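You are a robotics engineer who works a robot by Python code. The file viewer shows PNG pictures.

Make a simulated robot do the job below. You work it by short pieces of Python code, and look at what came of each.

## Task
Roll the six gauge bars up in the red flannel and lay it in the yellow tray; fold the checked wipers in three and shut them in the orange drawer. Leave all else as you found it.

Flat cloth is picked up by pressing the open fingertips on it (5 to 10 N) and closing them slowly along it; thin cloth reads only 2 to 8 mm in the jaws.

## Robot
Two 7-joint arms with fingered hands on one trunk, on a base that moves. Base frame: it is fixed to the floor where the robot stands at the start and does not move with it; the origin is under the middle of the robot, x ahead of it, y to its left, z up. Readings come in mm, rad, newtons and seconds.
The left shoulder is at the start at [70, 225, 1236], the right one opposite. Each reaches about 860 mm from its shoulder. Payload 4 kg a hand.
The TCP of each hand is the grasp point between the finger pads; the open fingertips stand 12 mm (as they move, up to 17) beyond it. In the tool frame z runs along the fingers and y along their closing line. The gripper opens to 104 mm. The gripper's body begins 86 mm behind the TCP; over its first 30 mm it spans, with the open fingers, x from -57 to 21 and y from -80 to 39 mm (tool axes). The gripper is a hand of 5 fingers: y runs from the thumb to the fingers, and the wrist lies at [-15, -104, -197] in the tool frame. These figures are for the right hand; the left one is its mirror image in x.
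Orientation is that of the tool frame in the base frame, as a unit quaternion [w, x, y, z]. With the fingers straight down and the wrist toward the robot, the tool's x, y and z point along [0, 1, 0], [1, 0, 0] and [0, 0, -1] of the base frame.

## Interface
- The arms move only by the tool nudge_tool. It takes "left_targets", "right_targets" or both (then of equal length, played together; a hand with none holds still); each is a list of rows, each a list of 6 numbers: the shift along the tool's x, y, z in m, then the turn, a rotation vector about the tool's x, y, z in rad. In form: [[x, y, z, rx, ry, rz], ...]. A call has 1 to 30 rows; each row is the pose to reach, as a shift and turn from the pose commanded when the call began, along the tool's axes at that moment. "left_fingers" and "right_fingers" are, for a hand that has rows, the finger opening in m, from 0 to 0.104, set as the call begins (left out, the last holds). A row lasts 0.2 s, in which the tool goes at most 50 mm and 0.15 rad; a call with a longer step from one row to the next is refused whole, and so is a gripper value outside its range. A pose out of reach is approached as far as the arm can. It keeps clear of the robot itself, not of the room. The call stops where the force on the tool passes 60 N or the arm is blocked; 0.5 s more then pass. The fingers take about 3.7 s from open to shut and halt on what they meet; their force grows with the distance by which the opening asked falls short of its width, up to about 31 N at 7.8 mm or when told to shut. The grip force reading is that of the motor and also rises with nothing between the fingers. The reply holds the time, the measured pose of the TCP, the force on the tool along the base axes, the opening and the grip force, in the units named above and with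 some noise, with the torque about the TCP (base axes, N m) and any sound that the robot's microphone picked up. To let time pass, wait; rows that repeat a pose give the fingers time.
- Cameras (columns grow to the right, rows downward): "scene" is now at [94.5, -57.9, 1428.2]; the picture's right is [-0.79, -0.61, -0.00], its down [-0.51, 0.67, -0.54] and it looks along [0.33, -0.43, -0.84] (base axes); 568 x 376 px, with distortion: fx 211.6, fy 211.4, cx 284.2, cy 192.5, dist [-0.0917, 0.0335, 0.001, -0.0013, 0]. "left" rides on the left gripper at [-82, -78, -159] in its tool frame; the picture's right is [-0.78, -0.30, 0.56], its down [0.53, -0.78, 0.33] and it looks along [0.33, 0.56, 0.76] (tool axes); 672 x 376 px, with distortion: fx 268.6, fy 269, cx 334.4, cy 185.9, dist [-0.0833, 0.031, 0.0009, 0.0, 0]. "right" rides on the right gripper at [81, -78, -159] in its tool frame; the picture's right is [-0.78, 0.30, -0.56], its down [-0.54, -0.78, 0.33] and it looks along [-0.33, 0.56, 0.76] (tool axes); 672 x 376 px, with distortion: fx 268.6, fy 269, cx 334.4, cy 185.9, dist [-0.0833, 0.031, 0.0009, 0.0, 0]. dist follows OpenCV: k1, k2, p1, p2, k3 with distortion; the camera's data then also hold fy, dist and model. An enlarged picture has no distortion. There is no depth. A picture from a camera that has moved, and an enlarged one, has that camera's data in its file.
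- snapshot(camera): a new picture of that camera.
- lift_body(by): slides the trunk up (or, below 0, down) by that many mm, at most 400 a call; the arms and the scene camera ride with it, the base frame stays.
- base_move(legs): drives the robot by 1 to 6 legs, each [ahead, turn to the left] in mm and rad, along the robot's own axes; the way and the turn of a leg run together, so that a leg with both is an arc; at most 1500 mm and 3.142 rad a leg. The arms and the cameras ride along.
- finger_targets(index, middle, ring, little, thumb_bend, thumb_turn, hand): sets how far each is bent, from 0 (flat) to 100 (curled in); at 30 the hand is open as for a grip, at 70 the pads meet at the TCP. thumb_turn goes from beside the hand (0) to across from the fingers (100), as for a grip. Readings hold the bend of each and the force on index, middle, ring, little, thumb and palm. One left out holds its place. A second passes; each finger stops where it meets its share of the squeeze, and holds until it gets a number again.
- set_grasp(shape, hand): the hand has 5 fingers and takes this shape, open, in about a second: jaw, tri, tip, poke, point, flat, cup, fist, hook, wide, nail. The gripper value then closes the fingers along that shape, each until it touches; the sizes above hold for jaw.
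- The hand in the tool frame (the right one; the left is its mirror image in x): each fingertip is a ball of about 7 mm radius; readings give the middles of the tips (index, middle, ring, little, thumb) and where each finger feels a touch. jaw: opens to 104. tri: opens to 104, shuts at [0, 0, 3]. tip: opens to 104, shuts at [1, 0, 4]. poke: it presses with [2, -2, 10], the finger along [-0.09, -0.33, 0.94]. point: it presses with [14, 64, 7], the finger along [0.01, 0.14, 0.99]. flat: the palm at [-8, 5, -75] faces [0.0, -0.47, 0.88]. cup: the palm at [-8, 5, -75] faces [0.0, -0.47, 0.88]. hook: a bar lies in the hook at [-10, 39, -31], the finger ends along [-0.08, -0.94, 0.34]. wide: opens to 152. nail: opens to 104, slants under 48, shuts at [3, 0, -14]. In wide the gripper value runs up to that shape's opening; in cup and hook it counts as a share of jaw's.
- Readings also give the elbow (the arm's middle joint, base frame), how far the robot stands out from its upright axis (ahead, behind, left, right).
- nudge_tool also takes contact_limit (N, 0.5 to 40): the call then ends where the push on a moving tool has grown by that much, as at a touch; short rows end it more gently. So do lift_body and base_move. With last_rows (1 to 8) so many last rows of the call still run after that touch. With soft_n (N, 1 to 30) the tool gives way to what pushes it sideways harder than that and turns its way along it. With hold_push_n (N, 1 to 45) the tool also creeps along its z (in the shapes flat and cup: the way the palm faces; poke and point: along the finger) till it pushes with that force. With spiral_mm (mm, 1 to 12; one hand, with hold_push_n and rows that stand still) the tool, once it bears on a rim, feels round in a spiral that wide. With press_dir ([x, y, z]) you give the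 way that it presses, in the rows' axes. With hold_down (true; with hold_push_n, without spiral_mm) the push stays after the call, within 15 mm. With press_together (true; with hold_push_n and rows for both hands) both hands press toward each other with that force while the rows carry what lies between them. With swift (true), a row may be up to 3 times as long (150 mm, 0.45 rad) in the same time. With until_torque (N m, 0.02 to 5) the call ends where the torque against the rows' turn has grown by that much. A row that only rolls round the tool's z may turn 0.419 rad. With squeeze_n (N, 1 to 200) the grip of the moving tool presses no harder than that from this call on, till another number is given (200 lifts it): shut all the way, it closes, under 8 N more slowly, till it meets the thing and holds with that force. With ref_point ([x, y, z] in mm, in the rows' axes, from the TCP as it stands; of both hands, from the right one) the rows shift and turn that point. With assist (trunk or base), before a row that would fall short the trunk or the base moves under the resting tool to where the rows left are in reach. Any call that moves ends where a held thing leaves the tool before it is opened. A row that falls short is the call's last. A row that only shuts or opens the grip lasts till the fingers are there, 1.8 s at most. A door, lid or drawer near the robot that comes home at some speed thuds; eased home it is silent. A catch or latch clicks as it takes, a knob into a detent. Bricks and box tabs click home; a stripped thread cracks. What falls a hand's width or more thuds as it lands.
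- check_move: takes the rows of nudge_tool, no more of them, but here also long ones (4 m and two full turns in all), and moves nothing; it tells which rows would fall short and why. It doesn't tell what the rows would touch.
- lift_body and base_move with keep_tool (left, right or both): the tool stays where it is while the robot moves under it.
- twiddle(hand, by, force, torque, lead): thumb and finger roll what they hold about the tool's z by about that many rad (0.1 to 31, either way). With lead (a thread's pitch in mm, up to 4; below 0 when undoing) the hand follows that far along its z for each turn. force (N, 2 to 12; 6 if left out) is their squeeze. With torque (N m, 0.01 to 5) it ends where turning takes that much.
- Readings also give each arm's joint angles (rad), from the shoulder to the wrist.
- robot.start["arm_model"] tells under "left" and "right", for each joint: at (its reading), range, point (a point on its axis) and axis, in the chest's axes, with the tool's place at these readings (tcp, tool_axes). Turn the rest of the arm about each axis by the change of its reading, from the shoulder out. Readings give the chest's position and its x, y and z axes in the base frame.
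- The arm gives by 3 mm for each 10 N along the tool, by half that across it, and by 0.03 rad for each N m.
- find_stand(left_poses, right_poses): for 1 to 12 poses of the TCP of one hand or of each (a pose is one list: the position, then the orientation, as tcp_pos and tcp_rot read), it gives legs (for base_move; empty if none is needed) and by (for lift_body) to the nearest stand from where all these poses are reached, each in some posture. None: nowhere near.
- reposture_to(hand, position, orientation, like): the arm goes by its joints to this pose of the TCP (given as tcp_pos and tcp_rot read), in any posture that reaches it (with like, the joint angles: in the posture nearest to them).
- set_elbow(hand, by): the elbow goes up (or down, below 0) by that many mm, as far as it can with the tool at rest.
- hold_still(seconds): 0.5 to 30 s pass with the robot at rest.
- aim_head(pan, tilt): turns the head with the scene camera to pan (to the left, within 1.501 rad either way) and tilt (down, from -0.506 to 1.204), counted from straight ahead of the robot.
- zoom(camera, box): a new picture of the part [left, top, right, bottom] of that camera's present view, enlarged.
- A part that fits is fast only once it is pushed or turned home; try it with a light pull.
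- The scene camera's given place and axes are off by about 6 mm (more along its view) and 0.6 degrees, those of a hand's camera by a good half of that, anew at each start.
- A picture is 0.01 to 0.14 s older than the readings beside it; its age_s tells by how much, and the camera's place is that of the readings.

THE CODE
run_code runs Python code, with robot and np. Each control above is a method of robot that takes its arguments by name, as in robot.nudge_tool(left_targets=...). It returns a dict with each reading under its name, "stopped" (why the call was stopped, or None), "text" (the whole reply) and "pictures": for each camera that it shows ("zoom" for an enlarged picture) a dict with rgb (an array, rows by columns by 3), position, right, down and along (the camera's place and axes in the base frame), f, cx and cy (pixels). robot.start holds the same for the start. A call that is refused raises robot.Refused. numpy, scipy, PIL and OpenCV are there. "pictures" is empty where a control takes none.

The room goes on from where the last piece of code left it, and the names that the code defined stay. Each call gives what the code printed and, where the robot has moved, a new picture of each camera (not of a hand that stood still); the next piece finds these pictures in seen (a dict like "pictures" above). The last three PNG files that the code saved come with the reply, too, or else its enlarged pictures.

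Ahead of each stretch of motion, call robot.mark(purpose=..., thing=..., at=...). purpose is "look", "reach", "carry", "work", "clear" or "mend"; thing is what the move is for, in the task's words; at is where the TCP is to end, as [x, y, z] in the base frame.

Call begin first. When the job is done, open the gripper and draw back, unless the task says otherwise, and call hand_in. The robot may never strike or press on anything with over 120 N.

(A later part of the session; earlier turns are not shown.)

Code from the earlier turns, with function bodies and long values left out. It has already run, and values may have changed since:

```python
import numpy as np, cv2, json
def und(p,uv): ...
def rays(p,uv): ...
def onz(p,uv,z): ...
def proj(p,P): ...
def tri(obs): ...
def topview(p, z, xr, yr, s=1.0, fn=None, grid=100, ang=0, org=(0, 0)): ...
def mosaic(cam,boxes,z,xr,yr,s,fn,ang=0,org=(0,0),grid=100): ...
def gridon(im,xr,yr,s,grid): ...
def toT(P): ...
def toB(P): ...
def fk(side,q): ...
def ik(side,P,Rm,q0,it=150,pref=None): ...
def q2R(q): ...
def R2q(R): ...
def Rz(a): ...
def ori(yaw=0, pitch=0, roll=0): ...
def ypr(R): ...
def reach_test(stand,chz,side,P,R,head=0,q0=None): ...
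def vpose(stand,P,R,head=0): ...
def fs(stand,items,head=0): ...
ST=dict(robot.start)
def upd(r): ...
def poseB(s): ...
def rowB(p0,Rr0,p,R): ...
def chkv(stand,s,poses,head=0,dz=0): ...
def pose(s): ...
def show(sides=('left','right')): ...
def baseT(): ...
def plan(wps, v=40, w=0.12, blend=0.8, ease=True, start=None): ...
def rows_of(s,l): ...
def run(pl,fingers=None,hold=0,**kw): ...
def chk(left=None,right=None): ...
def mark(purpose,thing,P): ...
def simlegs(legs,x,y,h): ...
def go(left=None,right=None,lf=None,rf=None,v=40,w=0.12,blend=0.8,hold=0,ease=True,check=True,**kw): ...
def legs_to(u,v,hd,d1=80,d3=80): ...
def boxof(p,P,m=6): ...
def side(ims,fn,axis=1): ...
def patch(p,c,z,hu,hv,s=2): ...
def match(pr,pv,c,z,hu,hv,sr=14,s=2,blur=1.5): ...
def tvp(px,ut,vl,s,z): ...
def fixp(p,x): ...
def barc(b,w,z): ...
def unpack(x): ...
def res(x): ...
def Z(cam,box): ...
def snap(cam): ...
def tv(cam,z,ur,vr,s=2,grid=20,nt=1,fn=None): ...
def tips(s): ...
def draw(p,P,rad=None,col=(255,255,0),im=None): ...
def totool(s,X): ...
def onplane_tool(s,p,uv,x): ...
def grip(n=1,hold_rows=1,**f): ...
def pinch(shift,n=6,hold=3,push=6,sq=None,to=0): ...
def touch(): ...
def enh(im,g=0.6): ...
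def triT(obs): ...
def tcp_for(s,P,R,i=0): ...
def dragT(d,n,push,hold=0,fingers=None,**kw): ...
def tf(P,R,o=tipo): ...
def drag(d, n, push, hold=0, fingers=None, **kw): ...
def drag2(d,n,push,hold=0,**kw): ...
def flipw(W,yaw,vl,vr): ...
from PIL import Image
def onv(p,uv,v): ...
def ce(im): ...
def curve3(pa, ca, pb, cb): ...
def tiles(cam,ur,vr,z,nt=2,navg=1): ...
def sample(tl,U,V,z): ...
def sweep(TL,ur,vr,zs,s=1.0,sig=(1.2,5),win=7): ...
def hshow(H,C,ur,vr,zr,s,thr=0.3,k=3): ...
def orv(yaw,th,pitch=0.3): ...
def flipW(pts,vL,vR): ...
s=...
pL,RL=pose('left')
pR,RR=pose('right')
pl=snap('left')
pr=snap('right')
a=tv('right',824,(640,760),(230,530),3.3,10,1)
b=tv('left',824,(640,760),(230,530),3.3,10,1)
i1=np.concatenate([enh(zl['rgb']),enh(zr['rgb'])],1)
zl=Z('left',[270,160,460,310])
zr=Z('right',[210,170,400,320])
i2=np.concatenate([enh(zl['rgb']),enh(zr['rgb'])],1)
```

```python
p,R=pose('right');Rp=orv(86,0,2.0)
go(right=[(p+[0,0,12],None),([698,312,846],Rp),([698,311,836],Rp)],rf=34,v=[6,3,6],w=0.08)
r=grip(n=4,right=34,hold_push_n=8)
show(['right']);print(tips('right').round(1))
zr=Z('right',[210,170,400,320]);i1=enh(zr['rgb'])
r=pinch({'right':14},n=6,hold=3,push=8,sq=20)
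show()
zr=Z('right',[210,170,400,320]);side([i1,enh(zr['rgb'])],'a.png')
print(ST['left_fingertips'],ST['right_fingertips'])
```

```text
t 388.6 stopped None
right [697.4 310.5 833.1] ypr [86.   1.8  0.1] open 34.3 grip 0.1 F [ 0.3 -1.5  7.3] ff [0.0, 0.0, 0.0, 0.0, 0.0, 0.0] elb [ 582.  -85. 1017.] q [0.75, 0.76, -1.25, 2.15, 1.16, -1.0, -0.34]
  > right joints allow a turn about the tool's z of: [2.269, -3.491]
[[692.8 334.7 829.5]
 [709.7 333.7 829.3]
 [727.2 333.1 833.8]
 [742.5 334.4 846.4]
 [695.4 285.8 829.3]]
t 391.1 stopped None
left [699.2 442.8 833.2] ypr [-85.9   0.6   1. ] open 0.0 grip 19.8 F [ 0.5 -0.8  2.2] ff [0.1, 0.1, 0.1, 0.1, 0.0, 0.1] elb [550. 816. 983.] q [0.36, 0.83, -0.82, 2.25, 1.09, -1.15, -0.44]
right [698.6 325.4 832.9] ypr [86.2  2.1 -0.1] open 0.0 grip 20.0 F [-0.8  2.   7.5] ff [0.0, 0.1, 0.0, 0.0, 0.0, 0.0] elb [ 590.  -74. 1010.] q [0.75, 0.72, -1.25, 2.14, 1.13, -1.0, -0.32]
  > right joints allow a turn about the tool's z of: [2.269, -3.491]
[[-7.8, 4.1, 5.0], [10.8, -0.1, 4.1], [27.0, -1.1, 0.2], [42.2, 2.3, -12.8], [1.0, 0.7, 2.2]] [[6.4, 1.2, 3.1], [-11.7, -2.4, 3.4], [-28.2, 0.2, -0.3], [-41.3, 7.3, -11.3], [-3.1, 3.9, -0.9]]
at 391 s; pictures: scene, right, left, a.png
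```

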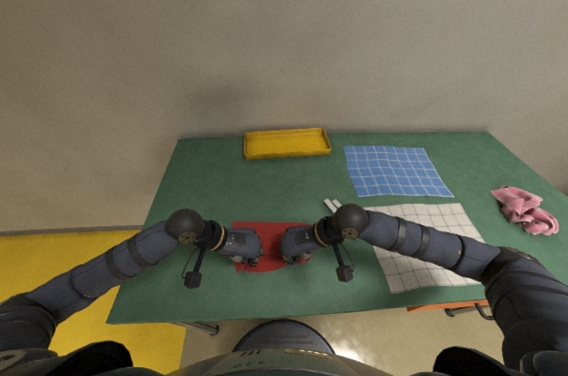

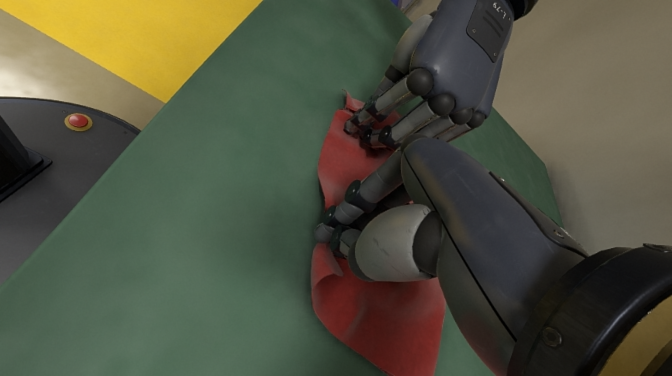

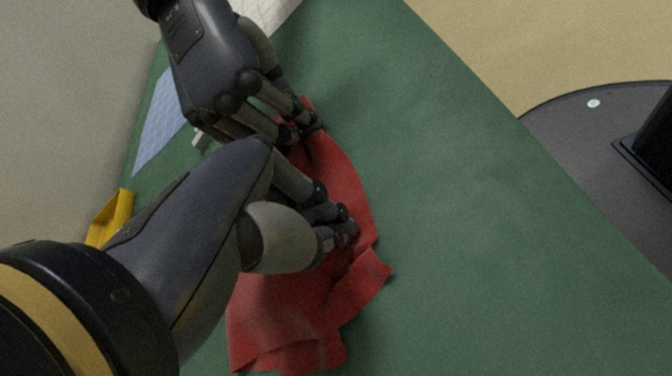

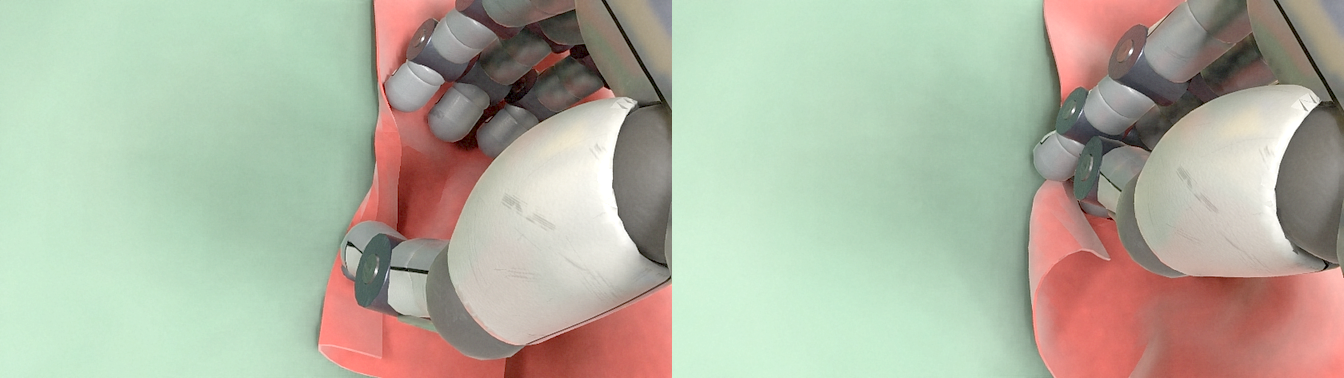

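```python
pL,RL=pose('left');pR,RR=pose('right')
go(left=[(pL+[0,0,10],None),(pL+[3,0,30],None)],right=[(pR+[0,0,10],None),(pR+[3,0,30],None)],v=[6,10])
show()
zl=Z('left',[270,140,460,310]);zr=Z('right',[210,150,400,320]);side([enh(zl['rgb']),enh(zr['rgb'])],'a.png')
print(ST['left_fingertips'],ST['right_fingertips'])
```

```text
t 394.8 stopped None
left [702.4 443.3 862.2] ypr [-85.8   0.7   0.7] open 0.0 grip 3.2 F [0.5 1.  0.1] ff [0.0, 0.0, 0.1, 0.0, 0.0, 0.0] elb [562. 817. 991.] q [0.42, 0.84, -0.79, 2.29, 1.15, -1.21, -0.39]
right [701.9 324.4 859.3] ypr [86.   1.9  0.4] open 0.0 grip 19.8 F [-0.1  0.7 -2.8] ff [0.1, 0.0, 0.0, 0.0, 0.0, 0.0] elb [ 599.  -76. 1020.] q [0.8, 0.72, -1.22, 2.17, 1.18, -1.06, -0.28]
  > left joints allow a turn about the tool's z of: [3.665, -0.873]
  > right joints allow a turn about the tool's z of: [2.094, -3.316]
[[-6.7, 4.8, 4.9], [10.7, 3.4, 4.3], [27.0, 3.1, 0.3], [42.1, 5.5, -11.9], [1.0, -3.8, 1.7]] [[5.5, 2.2, 3.2], [-9.3, -0.9, 2.8], [-28.2, 0.2, -0.3], [-41.5, 6.2, -12.4], [-2.4, 5.0, -0.9]]
at 395 s; pictures: scene, right, left, a.png
```

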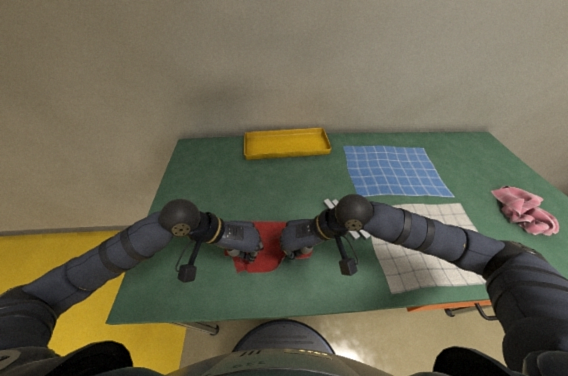

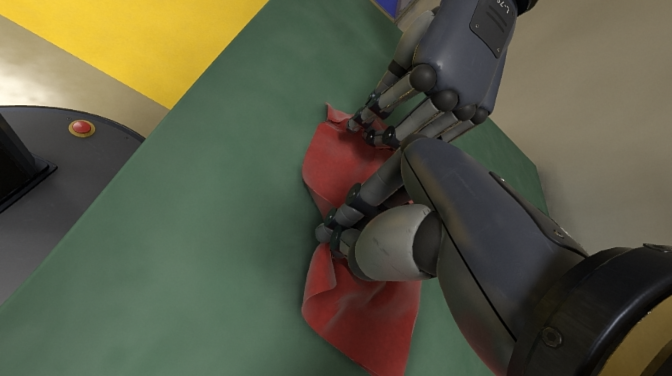

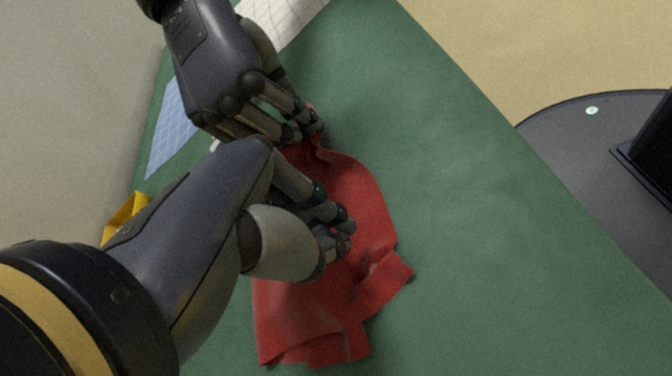

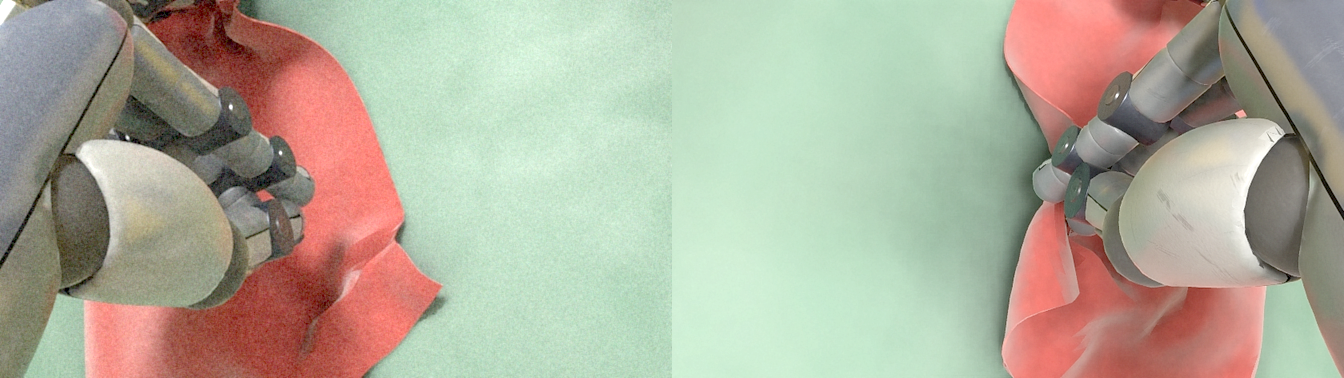

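```python
L=[([690,462,880],orv(-75,0)),([672,470,885],orv(-65,0)),([672,465,885],orv(-60,0))]
Rr=[([706,326,880],orv(84,2,2)),([730,330,935],orv(78,6,1)),([775,335,972],orv(70,12,0))]
chk(L,Rr)
go(left=L,right=Rr,v=18)
show()
s=Z('scene',[215,180,345,290]);Image.fromarray(cv2.resize(ce(enh(s['rgb'])),None,fx=1.5,fy=1.5)).save('a.png')
pl=snap('left');pr=snap('right')
side([enh(pl['rgb']),enh(pr['rgb'])],'b.png')
```

```text
chk: left hand would fall short: row 2, 3 (row 2: joint 4 at its end (1 is at the shoulder); short by 4.0 mm and 0.035 rad; the last pose is in reach with the trunk moved by 50.0 mm; with assist the robot looks for a place from which the rows are in reach)
Traceback (most recent call last):
  File "code162", line 4, in <module>
    go(left=L,right=Rr,v=18)
    ~~^^^^^^^^^^^^^^^^^^^^^^
  File "code13", line 11, in go
    if 'fall short' in t: raise RuntimeError('NOT MOVED: '+t)
                          ^^^^^^^^^^^^^^^^^^^^^^^^^^^^^^^^^^^
RuntimeError: NOT MOVED: left hand would fall short: row 6, 7, 8, 9, 10 (row 6: joint 4 at its end (1 is at the shoulder); short by 4.0 mm and 0.035 rad; the last pose is in reach with the trunk moved by 50.0 mm; with assist the robot looks for a place from which the rows are in reach)
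left fingertips at the last pose, as now bent (base frame): [[796.0, 151.0, 880.0], [815.0, 154.0, 881.0], [830.0, 156.0, 884.0], [845.0, 155.0, 897.0], [803.0, 160.0, 883.0]]
right fingertips at the last pose, as now bent (base frame): [[841.0, 1.0, 969.0], [849.0, -12.0, 967.0], [864.0, -23.0, 967.0], [880.0, -29.0, 975.0], [849.0, -2.0, 972.0]]
at 395 s; pictures: scene
```

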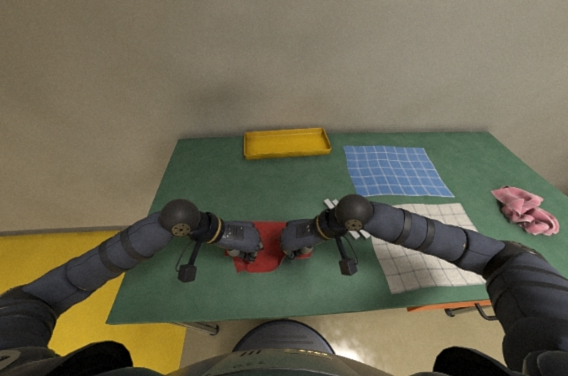

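```python
L=[([704,462,885],orv(-82,0)),([708,500,905],orv(-76,0)),([712,520,910],orv(-72,0))]
chk(L,Rr)
go(left=L,right=Rr,v=18)
show()
s=Z('scene',[215,180,345,290]);Image.fromarray(cv2.resize(ce(enh(s['rgb'])),None,fx=1.5,fy=1.5)).save('a.png')
pl=snap('left');pr=snap('right')
side([enh(pl['rgb']),enh(pr['rgb'])],'b.png')
```

```text
chk: every row is in reach
t 397.6 stopped None
left [712.  519.9 909.7] ypr [-72.    0.6  -0.1] open 0.0 grip 3.3 F [0.9 0.  0.4] ff [0.1, 0.0, 0.0, 0.1, 0.0, 0.0] elb [ 520.  880. 1064.] q [0.33, 1.14, -0.56, 2.4, 1.31, -1.1, -0.25]
right [774.4 335.8 972.2] ypr [70.4 -4.3 11.1] open 0.0 grip 2.6 F [-0.6 -0.7 -1.7] ff [0.0, 0.0, 0.0, 0.1, 0.0, 0.1] elb [ 671.  -33. 1070.] q [1.09, 0.55, -1.08, 1.97, 1.43, -1.35, 0.06]
  > left joints allow a turn about the tool's z of: [3.665, -0.349]
  > right joints allow a turn about the tool's z of: [3.316, -2.967]
at 398 s; pictures: scene, right, left, a.png, b.png
```

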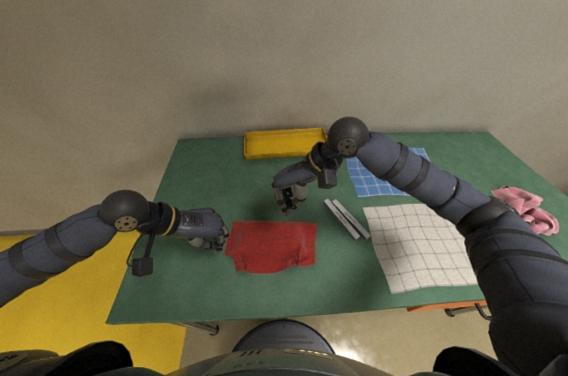

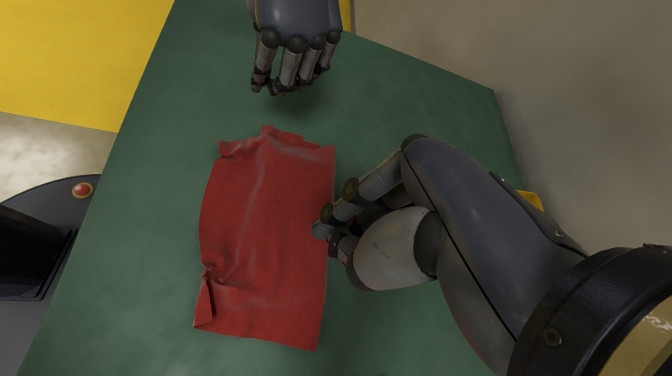

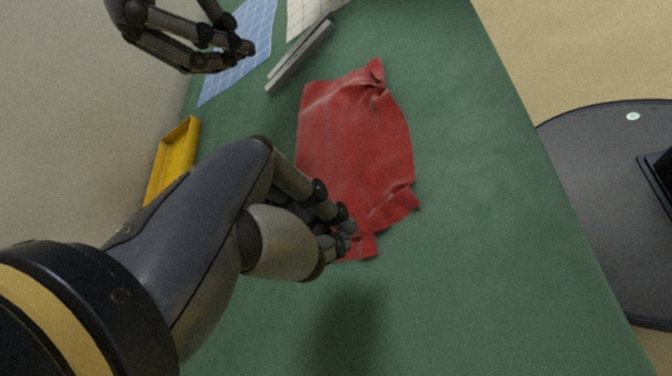

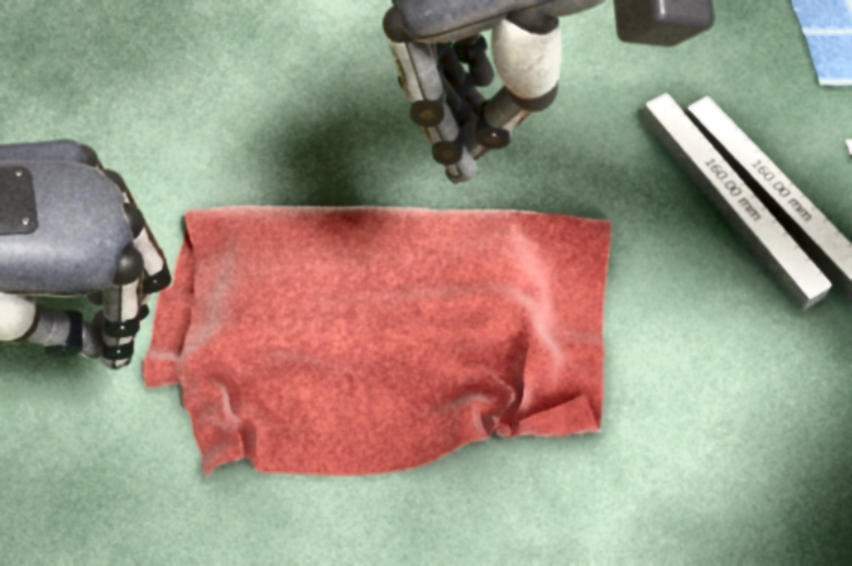

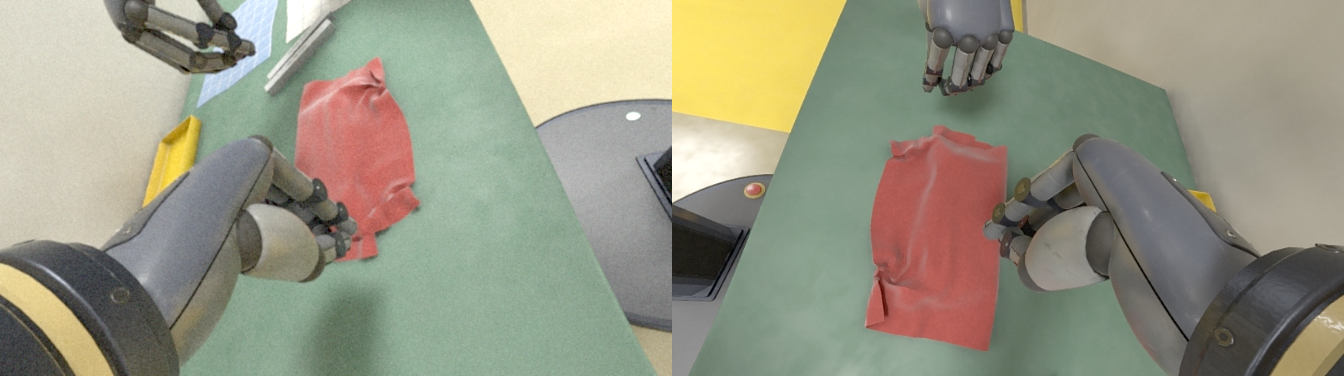

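```python
a=tv('right',824,(640,850),(230,540),3.3,10,2);Image.fromarray(ce(enh(a))).save('a.png')
zr=Z('right',[180,240,270,340]);zl=Z('left',[345,170,435,270]);zl2=Z('left',[335,45,425,135]);zr2=Z('right',[195,115,285,195])
side([np.concatenate([ce(enh(zl['rgb'])),ce(enh(zr['rgb']))],1),np.concatenate([ce(enh(zr2['rgb'])),ce(enh(zl2['rgb']))],1)],'b.png',0)
```

```text
at 398 s; pictures: a.png, b.png
```

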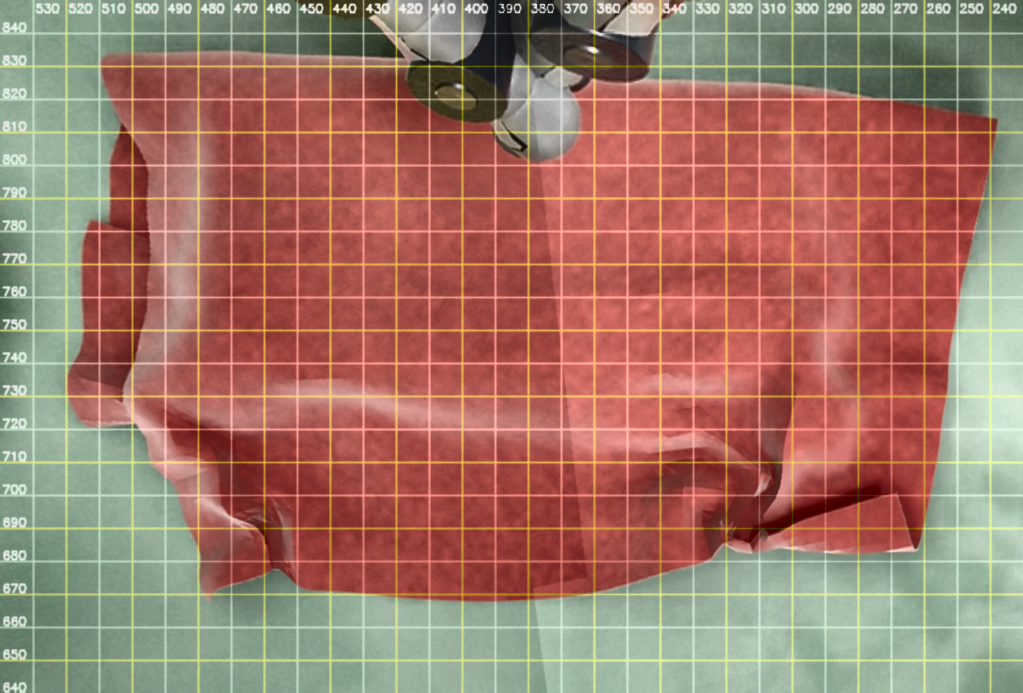

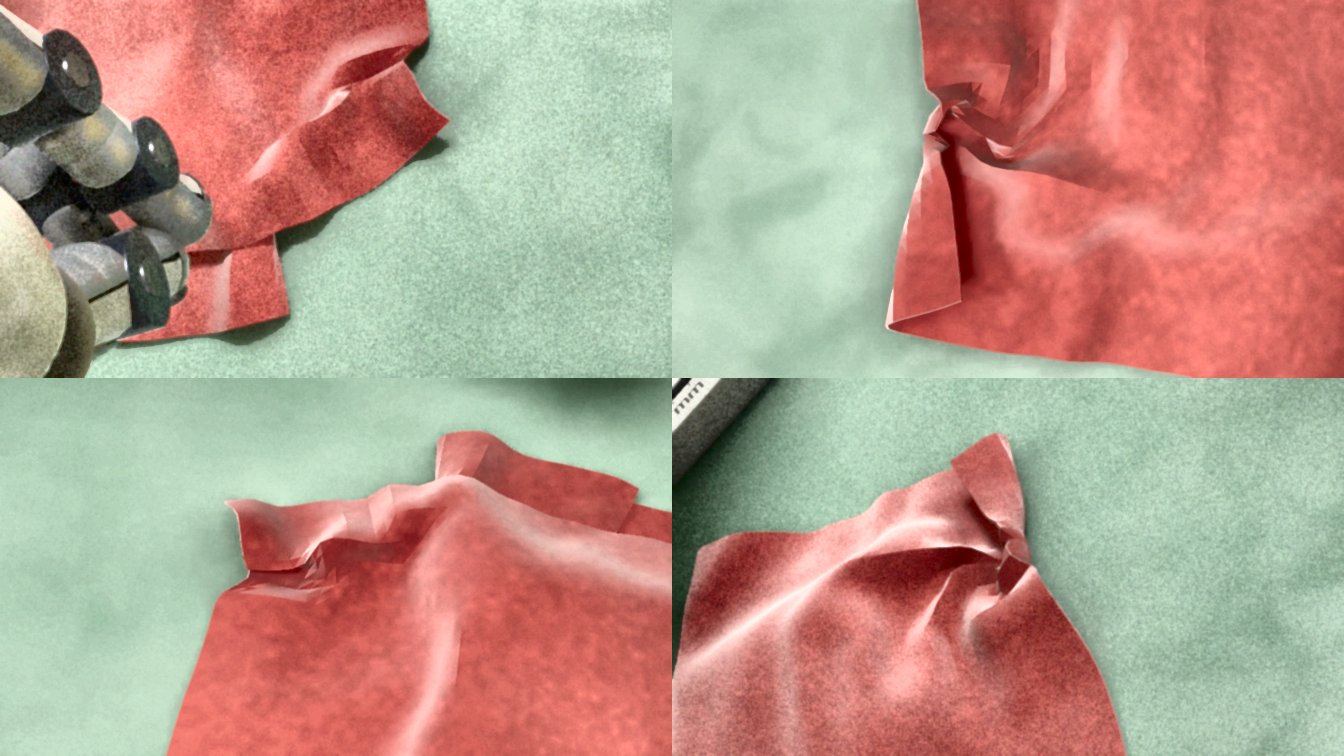

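```python
upd(robot.set_grasp(shape='tip',hand='right'));upd(robot.set_grasp(shape='tip',hand='left'))
show();print(ST['left_fingertips'],ST['right_fingertips'],ST['right_bend'])
```

```text
t 399.5 stopped None
left [712.1 520.  909.7] ypr [-72.    0.5   0. ] open 99.8 grip 0.0 F [ 0.9 -0.1  0.3] ff [0.1, 0.1, 0.0, 0.1, 0.1, 0.1] elb [ 520.  880. 1064.] q [0.33, 1.14, -0.56, 2.4, 1.31, -1.1, -0.25]
right [774.7 335.8 972.3] ypr [70.4 -4.2 11.1] open 98.7 grip 0.0 F [-0.4 -0.9 -1.7] ff [0.0, 0.0, 0.0, 0.0, 0.0, 0.0] elb [ 671.  -33. 1070.] q [1.09, 0.55, -1.07, 1.97, 1.43, -1.35, 0.06]
[[-1.5, 55.7, 3.8], [8.8, -5.5, -44.2], [24.3, -7.7, -52.8], [35.6, -9.6, -57.0], [1.0, -59.4, 1.5]] [[-0.6, 58.7, 1.9], [-8.7, -3.6, -47.5], [-25.1, -7.5, -54.8], [-35.9, -7.4, -61.8], [0.5, -59.8, 0.3]] [30.0, 93.0, 95.0, 96.0, 34.0, 97.0]
at 399 s; pictures: scene, right, left
```

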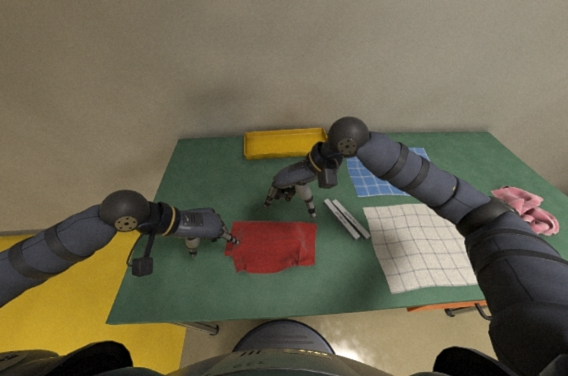

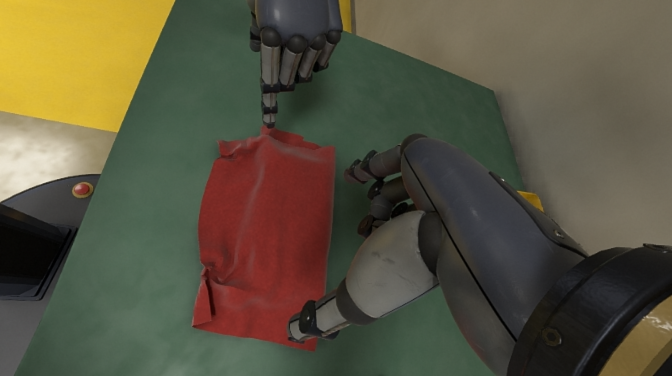

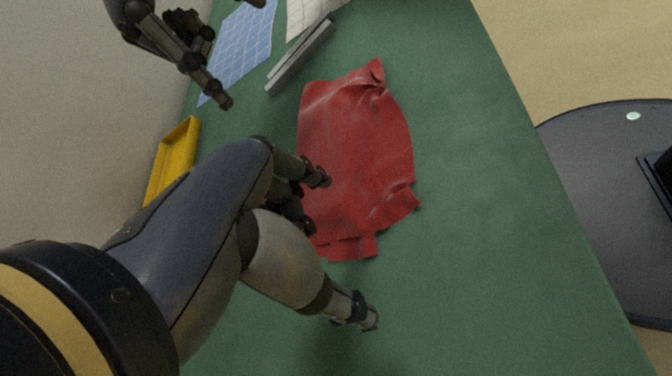

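```python
RL_,RR_=orv(-86,0,1.3),orv(86,0,1.3)
L=[([700,490,890],orv(-80,0,1)),([690,468,862],RL_),([689,466,846],RL_)]
Rr=[([730,322,915],orv(80,5,1)),([695,314,865],RR_),([693,314,846],RR_)]
chk(L,Rr)
go(left=L,right=Rr,lf=32,rf=32,v=[12,12,8])
show();print(ST['left_fingertips'],ST['right_fingertips'])
zl=Z('left',[270,160,460,310]);zr=Z('right',[210,170,400,320])
tl=tips('left');tr=tips('right');tl[:,2]=823;tr[:,2]=823
side([draw(zl,tl[[0,4]],None,(0,0,255),enh(zl['rgb'])),draw(zr,tr[[0,4]],None,(0,0,255),enh(zr['rgb']))],'a.png')
```

```text
chk: every row is in reach
t 403.0 stopped None
left [689.  466.6 845.8] ypr [-85.8   1.1  -0.2] open 32.0 grip 0.1 F [ 2.1  0.  -0.2] ff [0.1, 0.1, 0.0, 0.0, 0.0, 0.0] elb [ 537.  840. 1004.] q [0.33, 0.93, -0.77, 2.3, 1.18, -1.13, -0.46]
right [692.7 314.  845.5] ypr [85.9  1.3  0.1] open 33.1 grip 0.0 F [0.8 0.1 0.2] ff [0.1, 0.0, 0.0, 0.0, 0.0, 0.1] elb [ 584.  -83. 1015.] q [0.74, 0.75, -1.22, 2.19, 1.14, -1.04, -0.3]
  > left joints allow a turn about the tool's z of: [4.189, -0.698]
  > right joints allow a turn about the tool's z of: [2.094, -3.491]
[[0.0, 22.1, 3.9], [9.2, -3.7, -46.7], [24.7, -5.9, -54.4], [36.9, -8.1, -62.1], [-0.4, -23.9, 3.0]] [[0.9, 23.9, 4.6], [-8.6, -4.5, -46.8], [-25.1, -7.5, -54.8], [-37.2, -8.8, -62.0], [-0.2, -24.2, 2.8]]
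at 403 s; pictures: scene, right, left, a.png
```

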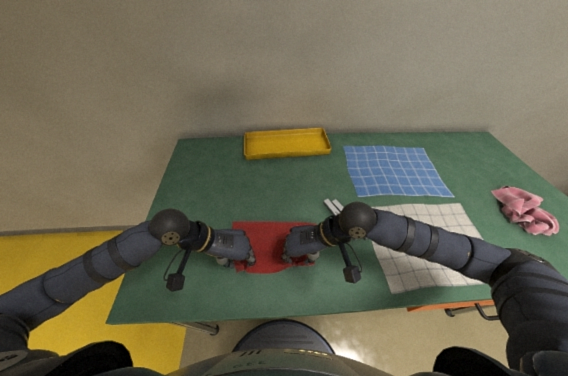

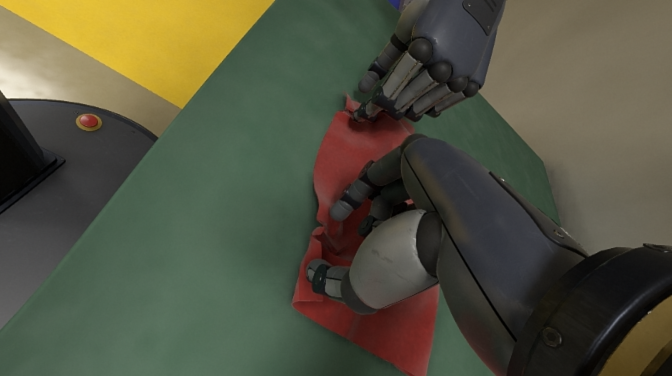

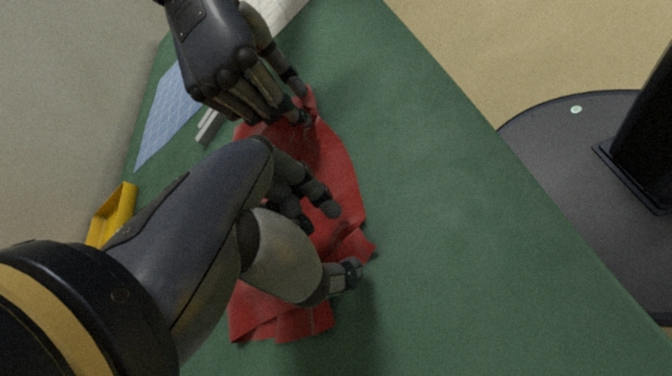

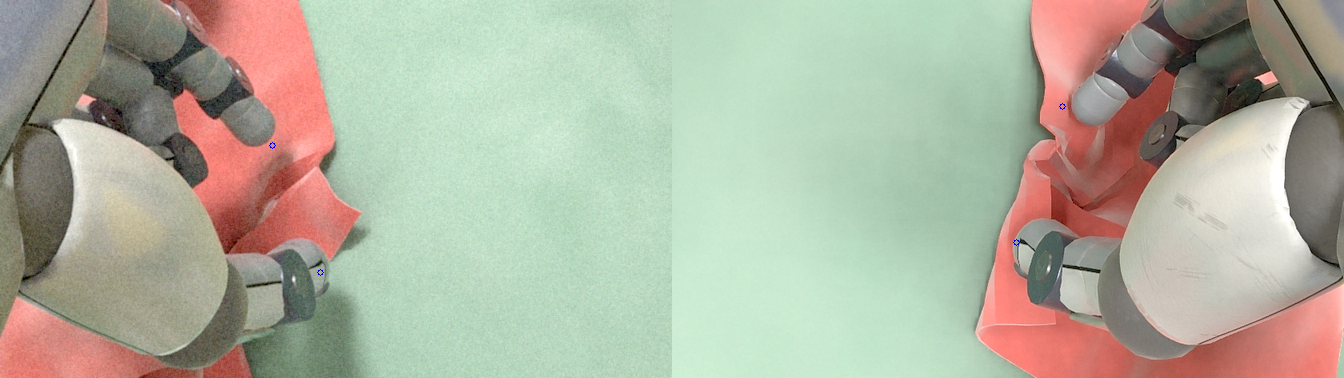

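```python
go(left=[([688,469,835.5],None)],right=[([694,315,835.5],None)],v=8)
r=grip(n=3,left=32,right=32,hold_push_n=6)
show()
r=pinch({'left':9,'right':7},n=6,hold=3,push=6,sq=12)
show();print(ST['left_fingertips'],ST['right_fingertips'])
zl=Z('left',[270,160,460,310]);zr=Z('right',[210,170,400,320]);i1=np.concatenate([enh(zl['rgb']),enh(zr['rgb'])],1)
pL,RL=pose('left');pR,RR=pose('right')
go(left=[(pL+[0,0,10],None),(pL+[4,0,32],None)],right=[(pR+[0,0,10],None),(pR+[4,0,32],None)],v=[7,12])
show();print(ST['left_fingertips'],ST['right_fingertips'])
zl=Z('left',[270,160,460,310]);zr=Z('right',[210,170,400,320]);i2=np.concatenate([enh(zl['rgb']),enh(zr['rgb'])],1)
side([i1,i2],'a.png',0)
```

```text
t 405.2 stopped None
left [688.1 469.1 832.7] ypr [-85.8   1.   -0.2] open 32.4 grip 0.0 F [1.2 1.  5. ] ff [0.0, 0.0, 0.0, 0.0, 4.4, 0.0] elb [ 531.  840. 1003.] q [0.31, 0.93, -0.78, 2.28, 1.17, -1.1, -0.49]
right [694.  315.5 832.7] ypr [85.9  1.2 -0.1] open 33.9 grip 0.1 F [-0.3  0.2  7.7] ff [0.0, 0.0, 0.1, 0.0, 0.1, 0.0] elb [ 582.  -80. 1010.] q [0.73, 0.74, -1.23, 2.16, 1.12, -1.03, -0.32]
  > left joints allow a turn about the tool's z of: [4.189, -2.443]
  > right joints allow a turn about the tool's z of: [2.269, -3.491]
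t 407.5 stopped None
left [688.5 459.9 833.5] ypr [-85.8   0.9  -0.1] open 0.0 grip 11.8 F [0.8 2.3 5.1] ff [0.0, 0.1, 0.1, 0.0, 4.6, 0.0] elb [536. 833. 996.] q [0.32, 0.9, -0.79, 2.28, 1.14, -1.12, -0.47]
right [694.  321.7 833.1] ypr [85.9  1.3 -0. ] open 0.0 grip 11.6 F [ 0.1 -1.9  7.3] ff [0.0, 0.0, 0.1, 0.0, 0.0, 0.0] elb [ 586.  -75. 1007.] q [0.73, 0.72, -1.23, 2.16, 1.11, -1.03, -0.3]
  > left joints allow a turn about the tool's z of: [4.189, -2.443]
  > right joints allow a turn about the tool's z of: [2.269, -3.491]
[[-3.0, 4.3, 3.9], [9.3, -3.7, -48.9], [25.6, -7.0, -57.7], [36.4, -8.0, -63.3], [0.0, -10.1, 3.9]] [[1.7, 1.5, 3.5], [-8.6, -4.3, -50.0], [-24.8, -7.1, -57.7], [-35.9, -7.8, -64.6], [0.7, -12.1, 2.6]]
t 409.4 stopped None
left [692.9 460.  863.2] ypr [-85.8   1.1  -0.2] open 0.0 grip 12.0 F [ 0.5 -1.1 -1.1] ff [0.0, 0.1, 0.1, 0.0, 0.1, 0.0] elb [ 548.  835. 1003.] q [0.38, 0.91, -0.76, 2.32, 1.2, -1.18, -0.42]
right [698.7 322.3 862.2] ypr [85.9  1.4 -0. ] open 0.0 grip 12.2 F [ 0.6  0.6 -0.6] ff [0.0, 0.0, 0.0, 0.0, 0.0, 0.0] elb [ 595.  -75. 1017.] q [0.78, 0.72, -1.2, 2.2, 1.16, -1.09, -0.27]
  > left joints allow a turn about the tool's z of: [4.189, -0.698]
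  > right joints allow a turn about the tool's z of: [1.571, -3.491]
[[-3.0, 4.3, 3.9], [9.3, -2.2, -59.3], [25.1, -3.6, -65.0], [37.0, -6.5, -70.9], [-0.2, -9.6, 4.1]] [[3.0, 1.4, 3.7], [-9.8, -1.8, -59.1], [-25.2, -4.9, -66.3], [-38.0, -6.2, -70.4], [0.7, -12.1, 2.6]]
at 410 s; pictures: scene, right, left, a.png
```

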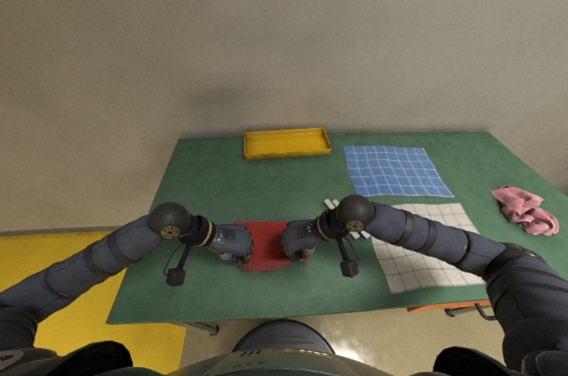

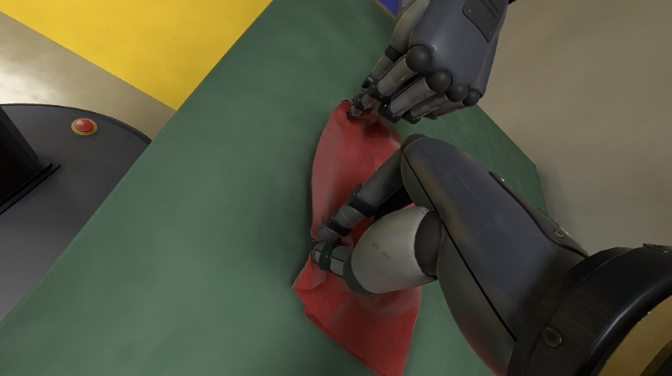

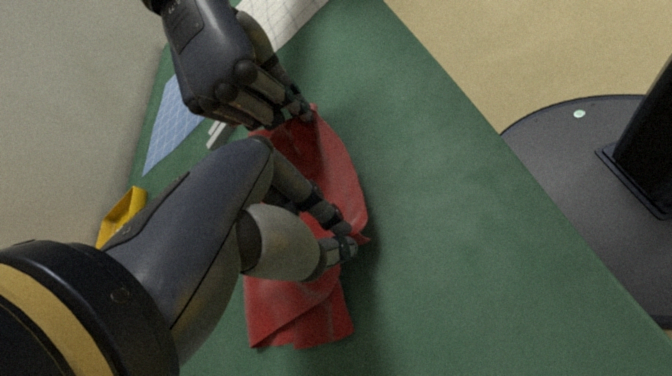

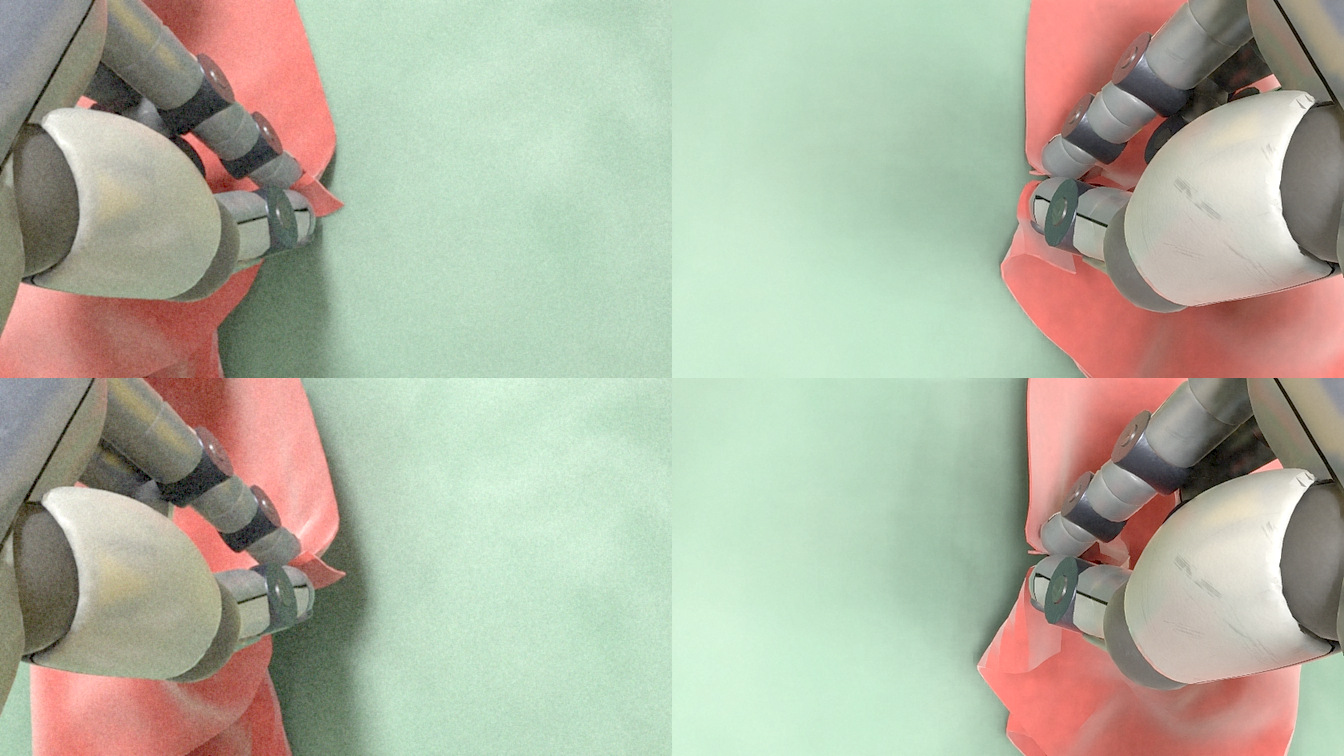

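```python
pts=[(702,888,82,2),(738,942,76,7),(797,972,70,13),(868,961,64,19),(920,927,60,23),(954,876,58,25)]
L,Rr=flipW(pts,461,322);chk(L,Rr)
go(left=L,right=Rr,v=28)
show()
s=Z('scene',[205,160,345,290]);Image.fromarray(cv2.resize(ce(enh(s['rgb'])),None,fx=1.5,fy=1.5)).save('a.png')
pl=snap('left');pr=snap('right')
side([enh(pl['rgb']),enh(pr['rgb'])],'b.png')
```

```text
chk: every row is in reach
t 413.3 stopped None
left [953.8 459.2 875.4] ypr [-60.6 -12.5 -21.3] open 0.0 grip 12.6 F [ 0.7 -0.6 -1.1] ff [0.0, 0.0, 0.0, 0.0, 0.0, 0.0] elb [ 717.  686. 1041.] q [1.0, 0.39, -0.81, 1.08, 1.36, -1.5, -0.4]
right [954.2 322.4 875.8] ypr [ 60.5 -12.8  21.3] open 0.0 grip 11.7 F [-0.2 -0.4  0.7] ff [0.0, 0.1, 0.1, 0.0, 0.0, 0.0] elb [ 721.   85. 1074.] q [1.16, 0.17, -1.07, 0.86, 1.48, -1.38, -0.41]
  > left joints allow a turn about the tool's z of: [0.698, -2.443]
  > right joints allow a turn about the tool's z of: [2.094, -0.349]
at 414 s; pictures: scene, right, left, a.png, b.png
```

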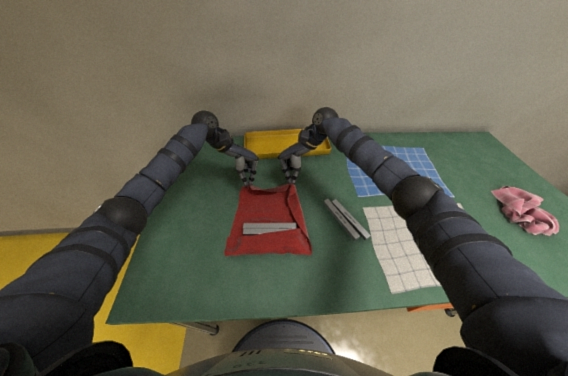

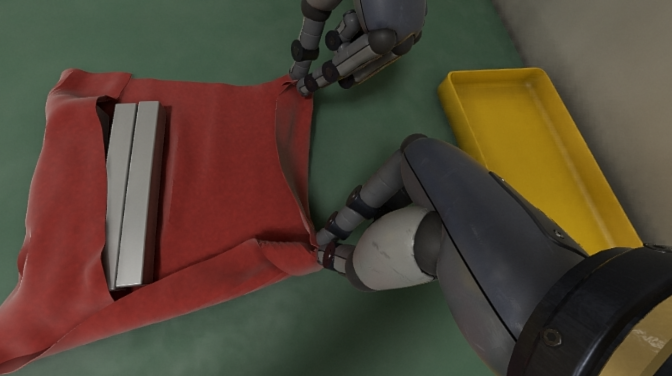

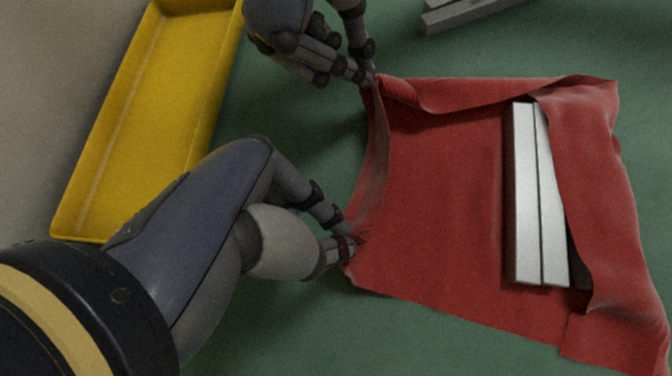

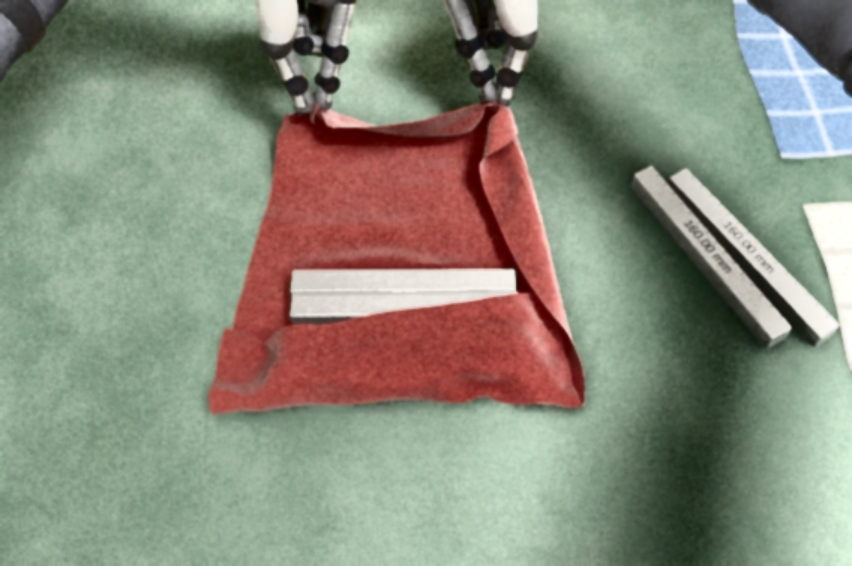

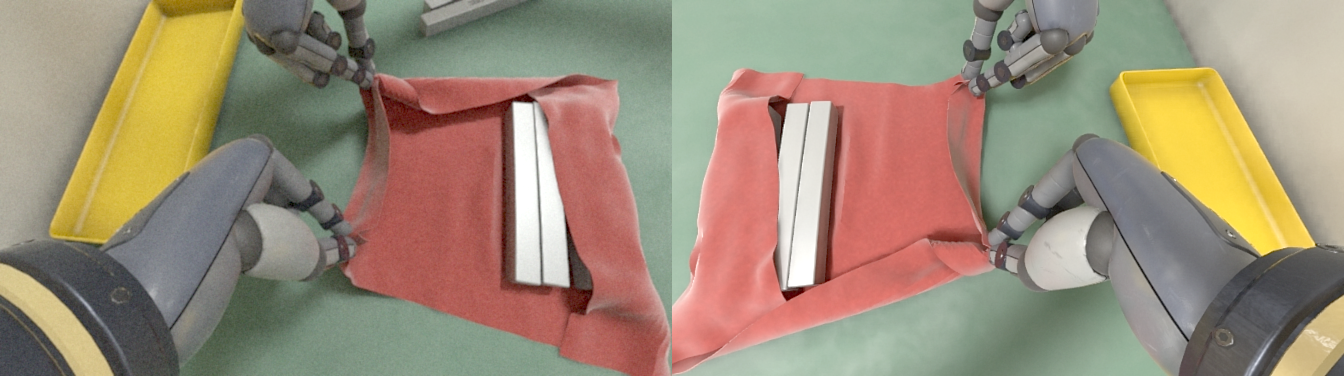

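```python
L=[([962,464,850],orv(-60,26)),([966,467,836],orv(-62,26))];Rr=[([962,318,850],orv(60,26)),([966,315,836],orv(62,26))]
chk(L,Rr)
go(left=L,right=Rr,v=12)
show()
r=grip(n=4,left=24,right=24)
show();print(tips('left')[[0,4]].round(),tips('right')[[0,4]].round())
a=tv('scene',826,(690,1010),(200,560),2.6,20,2);Image.fromarray(ce(enh(a))).save('a.png')
zl=Z('left',[320,50,520,310]);zr=Z('right',[170,60,380,330])
side([ce(enh(zl['rgb'])),ce(enh(zr['rgb']))],'b.png')
```

```text
chk: every row is in reach
t 415.0 stopped None
left [966.1 466.7 836.9] ypr [-64.4 -11.4 -23.4] open 0.0 grip 12.6 F [-0.6 -2.8 -0.9] ff [0.0, 0.1, 0.1, 0.0, 0.0, 0.0] elb [ 724.  662. 1041.] q [1.02, 0.32, -0.81, 0.83, 1.39, -1.48, -0.62]
right [964.9 315.8 836.5] ypr [ 64.1 -11.6  23.8] open 0.0 grip 12.5 F [1.2 2.4 1.3] ff [0.0, 0.0, 0.0, 0.1, 0.0, 0.0] elb [ 726.  123. 1076.] q [1.17, 0.05, -1.04, 0.53, 1.52, -1.38, -0.68]
  > left joints allow a turn about the tool's z of: [0.349, -2.443]
  > right joints allow a turn about the tool's z of: [1.92, 0.0]
t 416.9 stopped None
left [966.1 467.5 836.6] ypr [-64.3 -11.5 -23.2] open 27.7 grip 0.1 F [ 0.2  0.1 -1.7] ff [0.0, 0.0, 0.0, 0.0, 0.0, 0.0] elb [ 724.  663. 1040.] q [1.02, 0.32, -0.81, 0.84, 1.38, -1.48, -0.62]
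right [965.3 314.5 835.8] ypr [ 64.  -11.7  23.7] open 21.8 grip 3.7 F [ 0.8  0.4 -0.4] ff [0.1, 0.0, 0.1, 0.0, 0.0, 0.1] elb [ 726.  123. 1076.] q [1.17, 0.05, -1.04, 0.52, 1.52, -1.38, -0.68]
  > left joints allow a turn about the tool's z of: [0.349, -2.443]
  > right joints allow a turn about the tool's z of: [1.92, 0.0]
[[973. 450. 830.]
 [956. 485. 838.]] [[968. 326. 831.]
 [958. 304. 837.]]
at 417 s; pictures: scene, right, left, a.png, b.png
```

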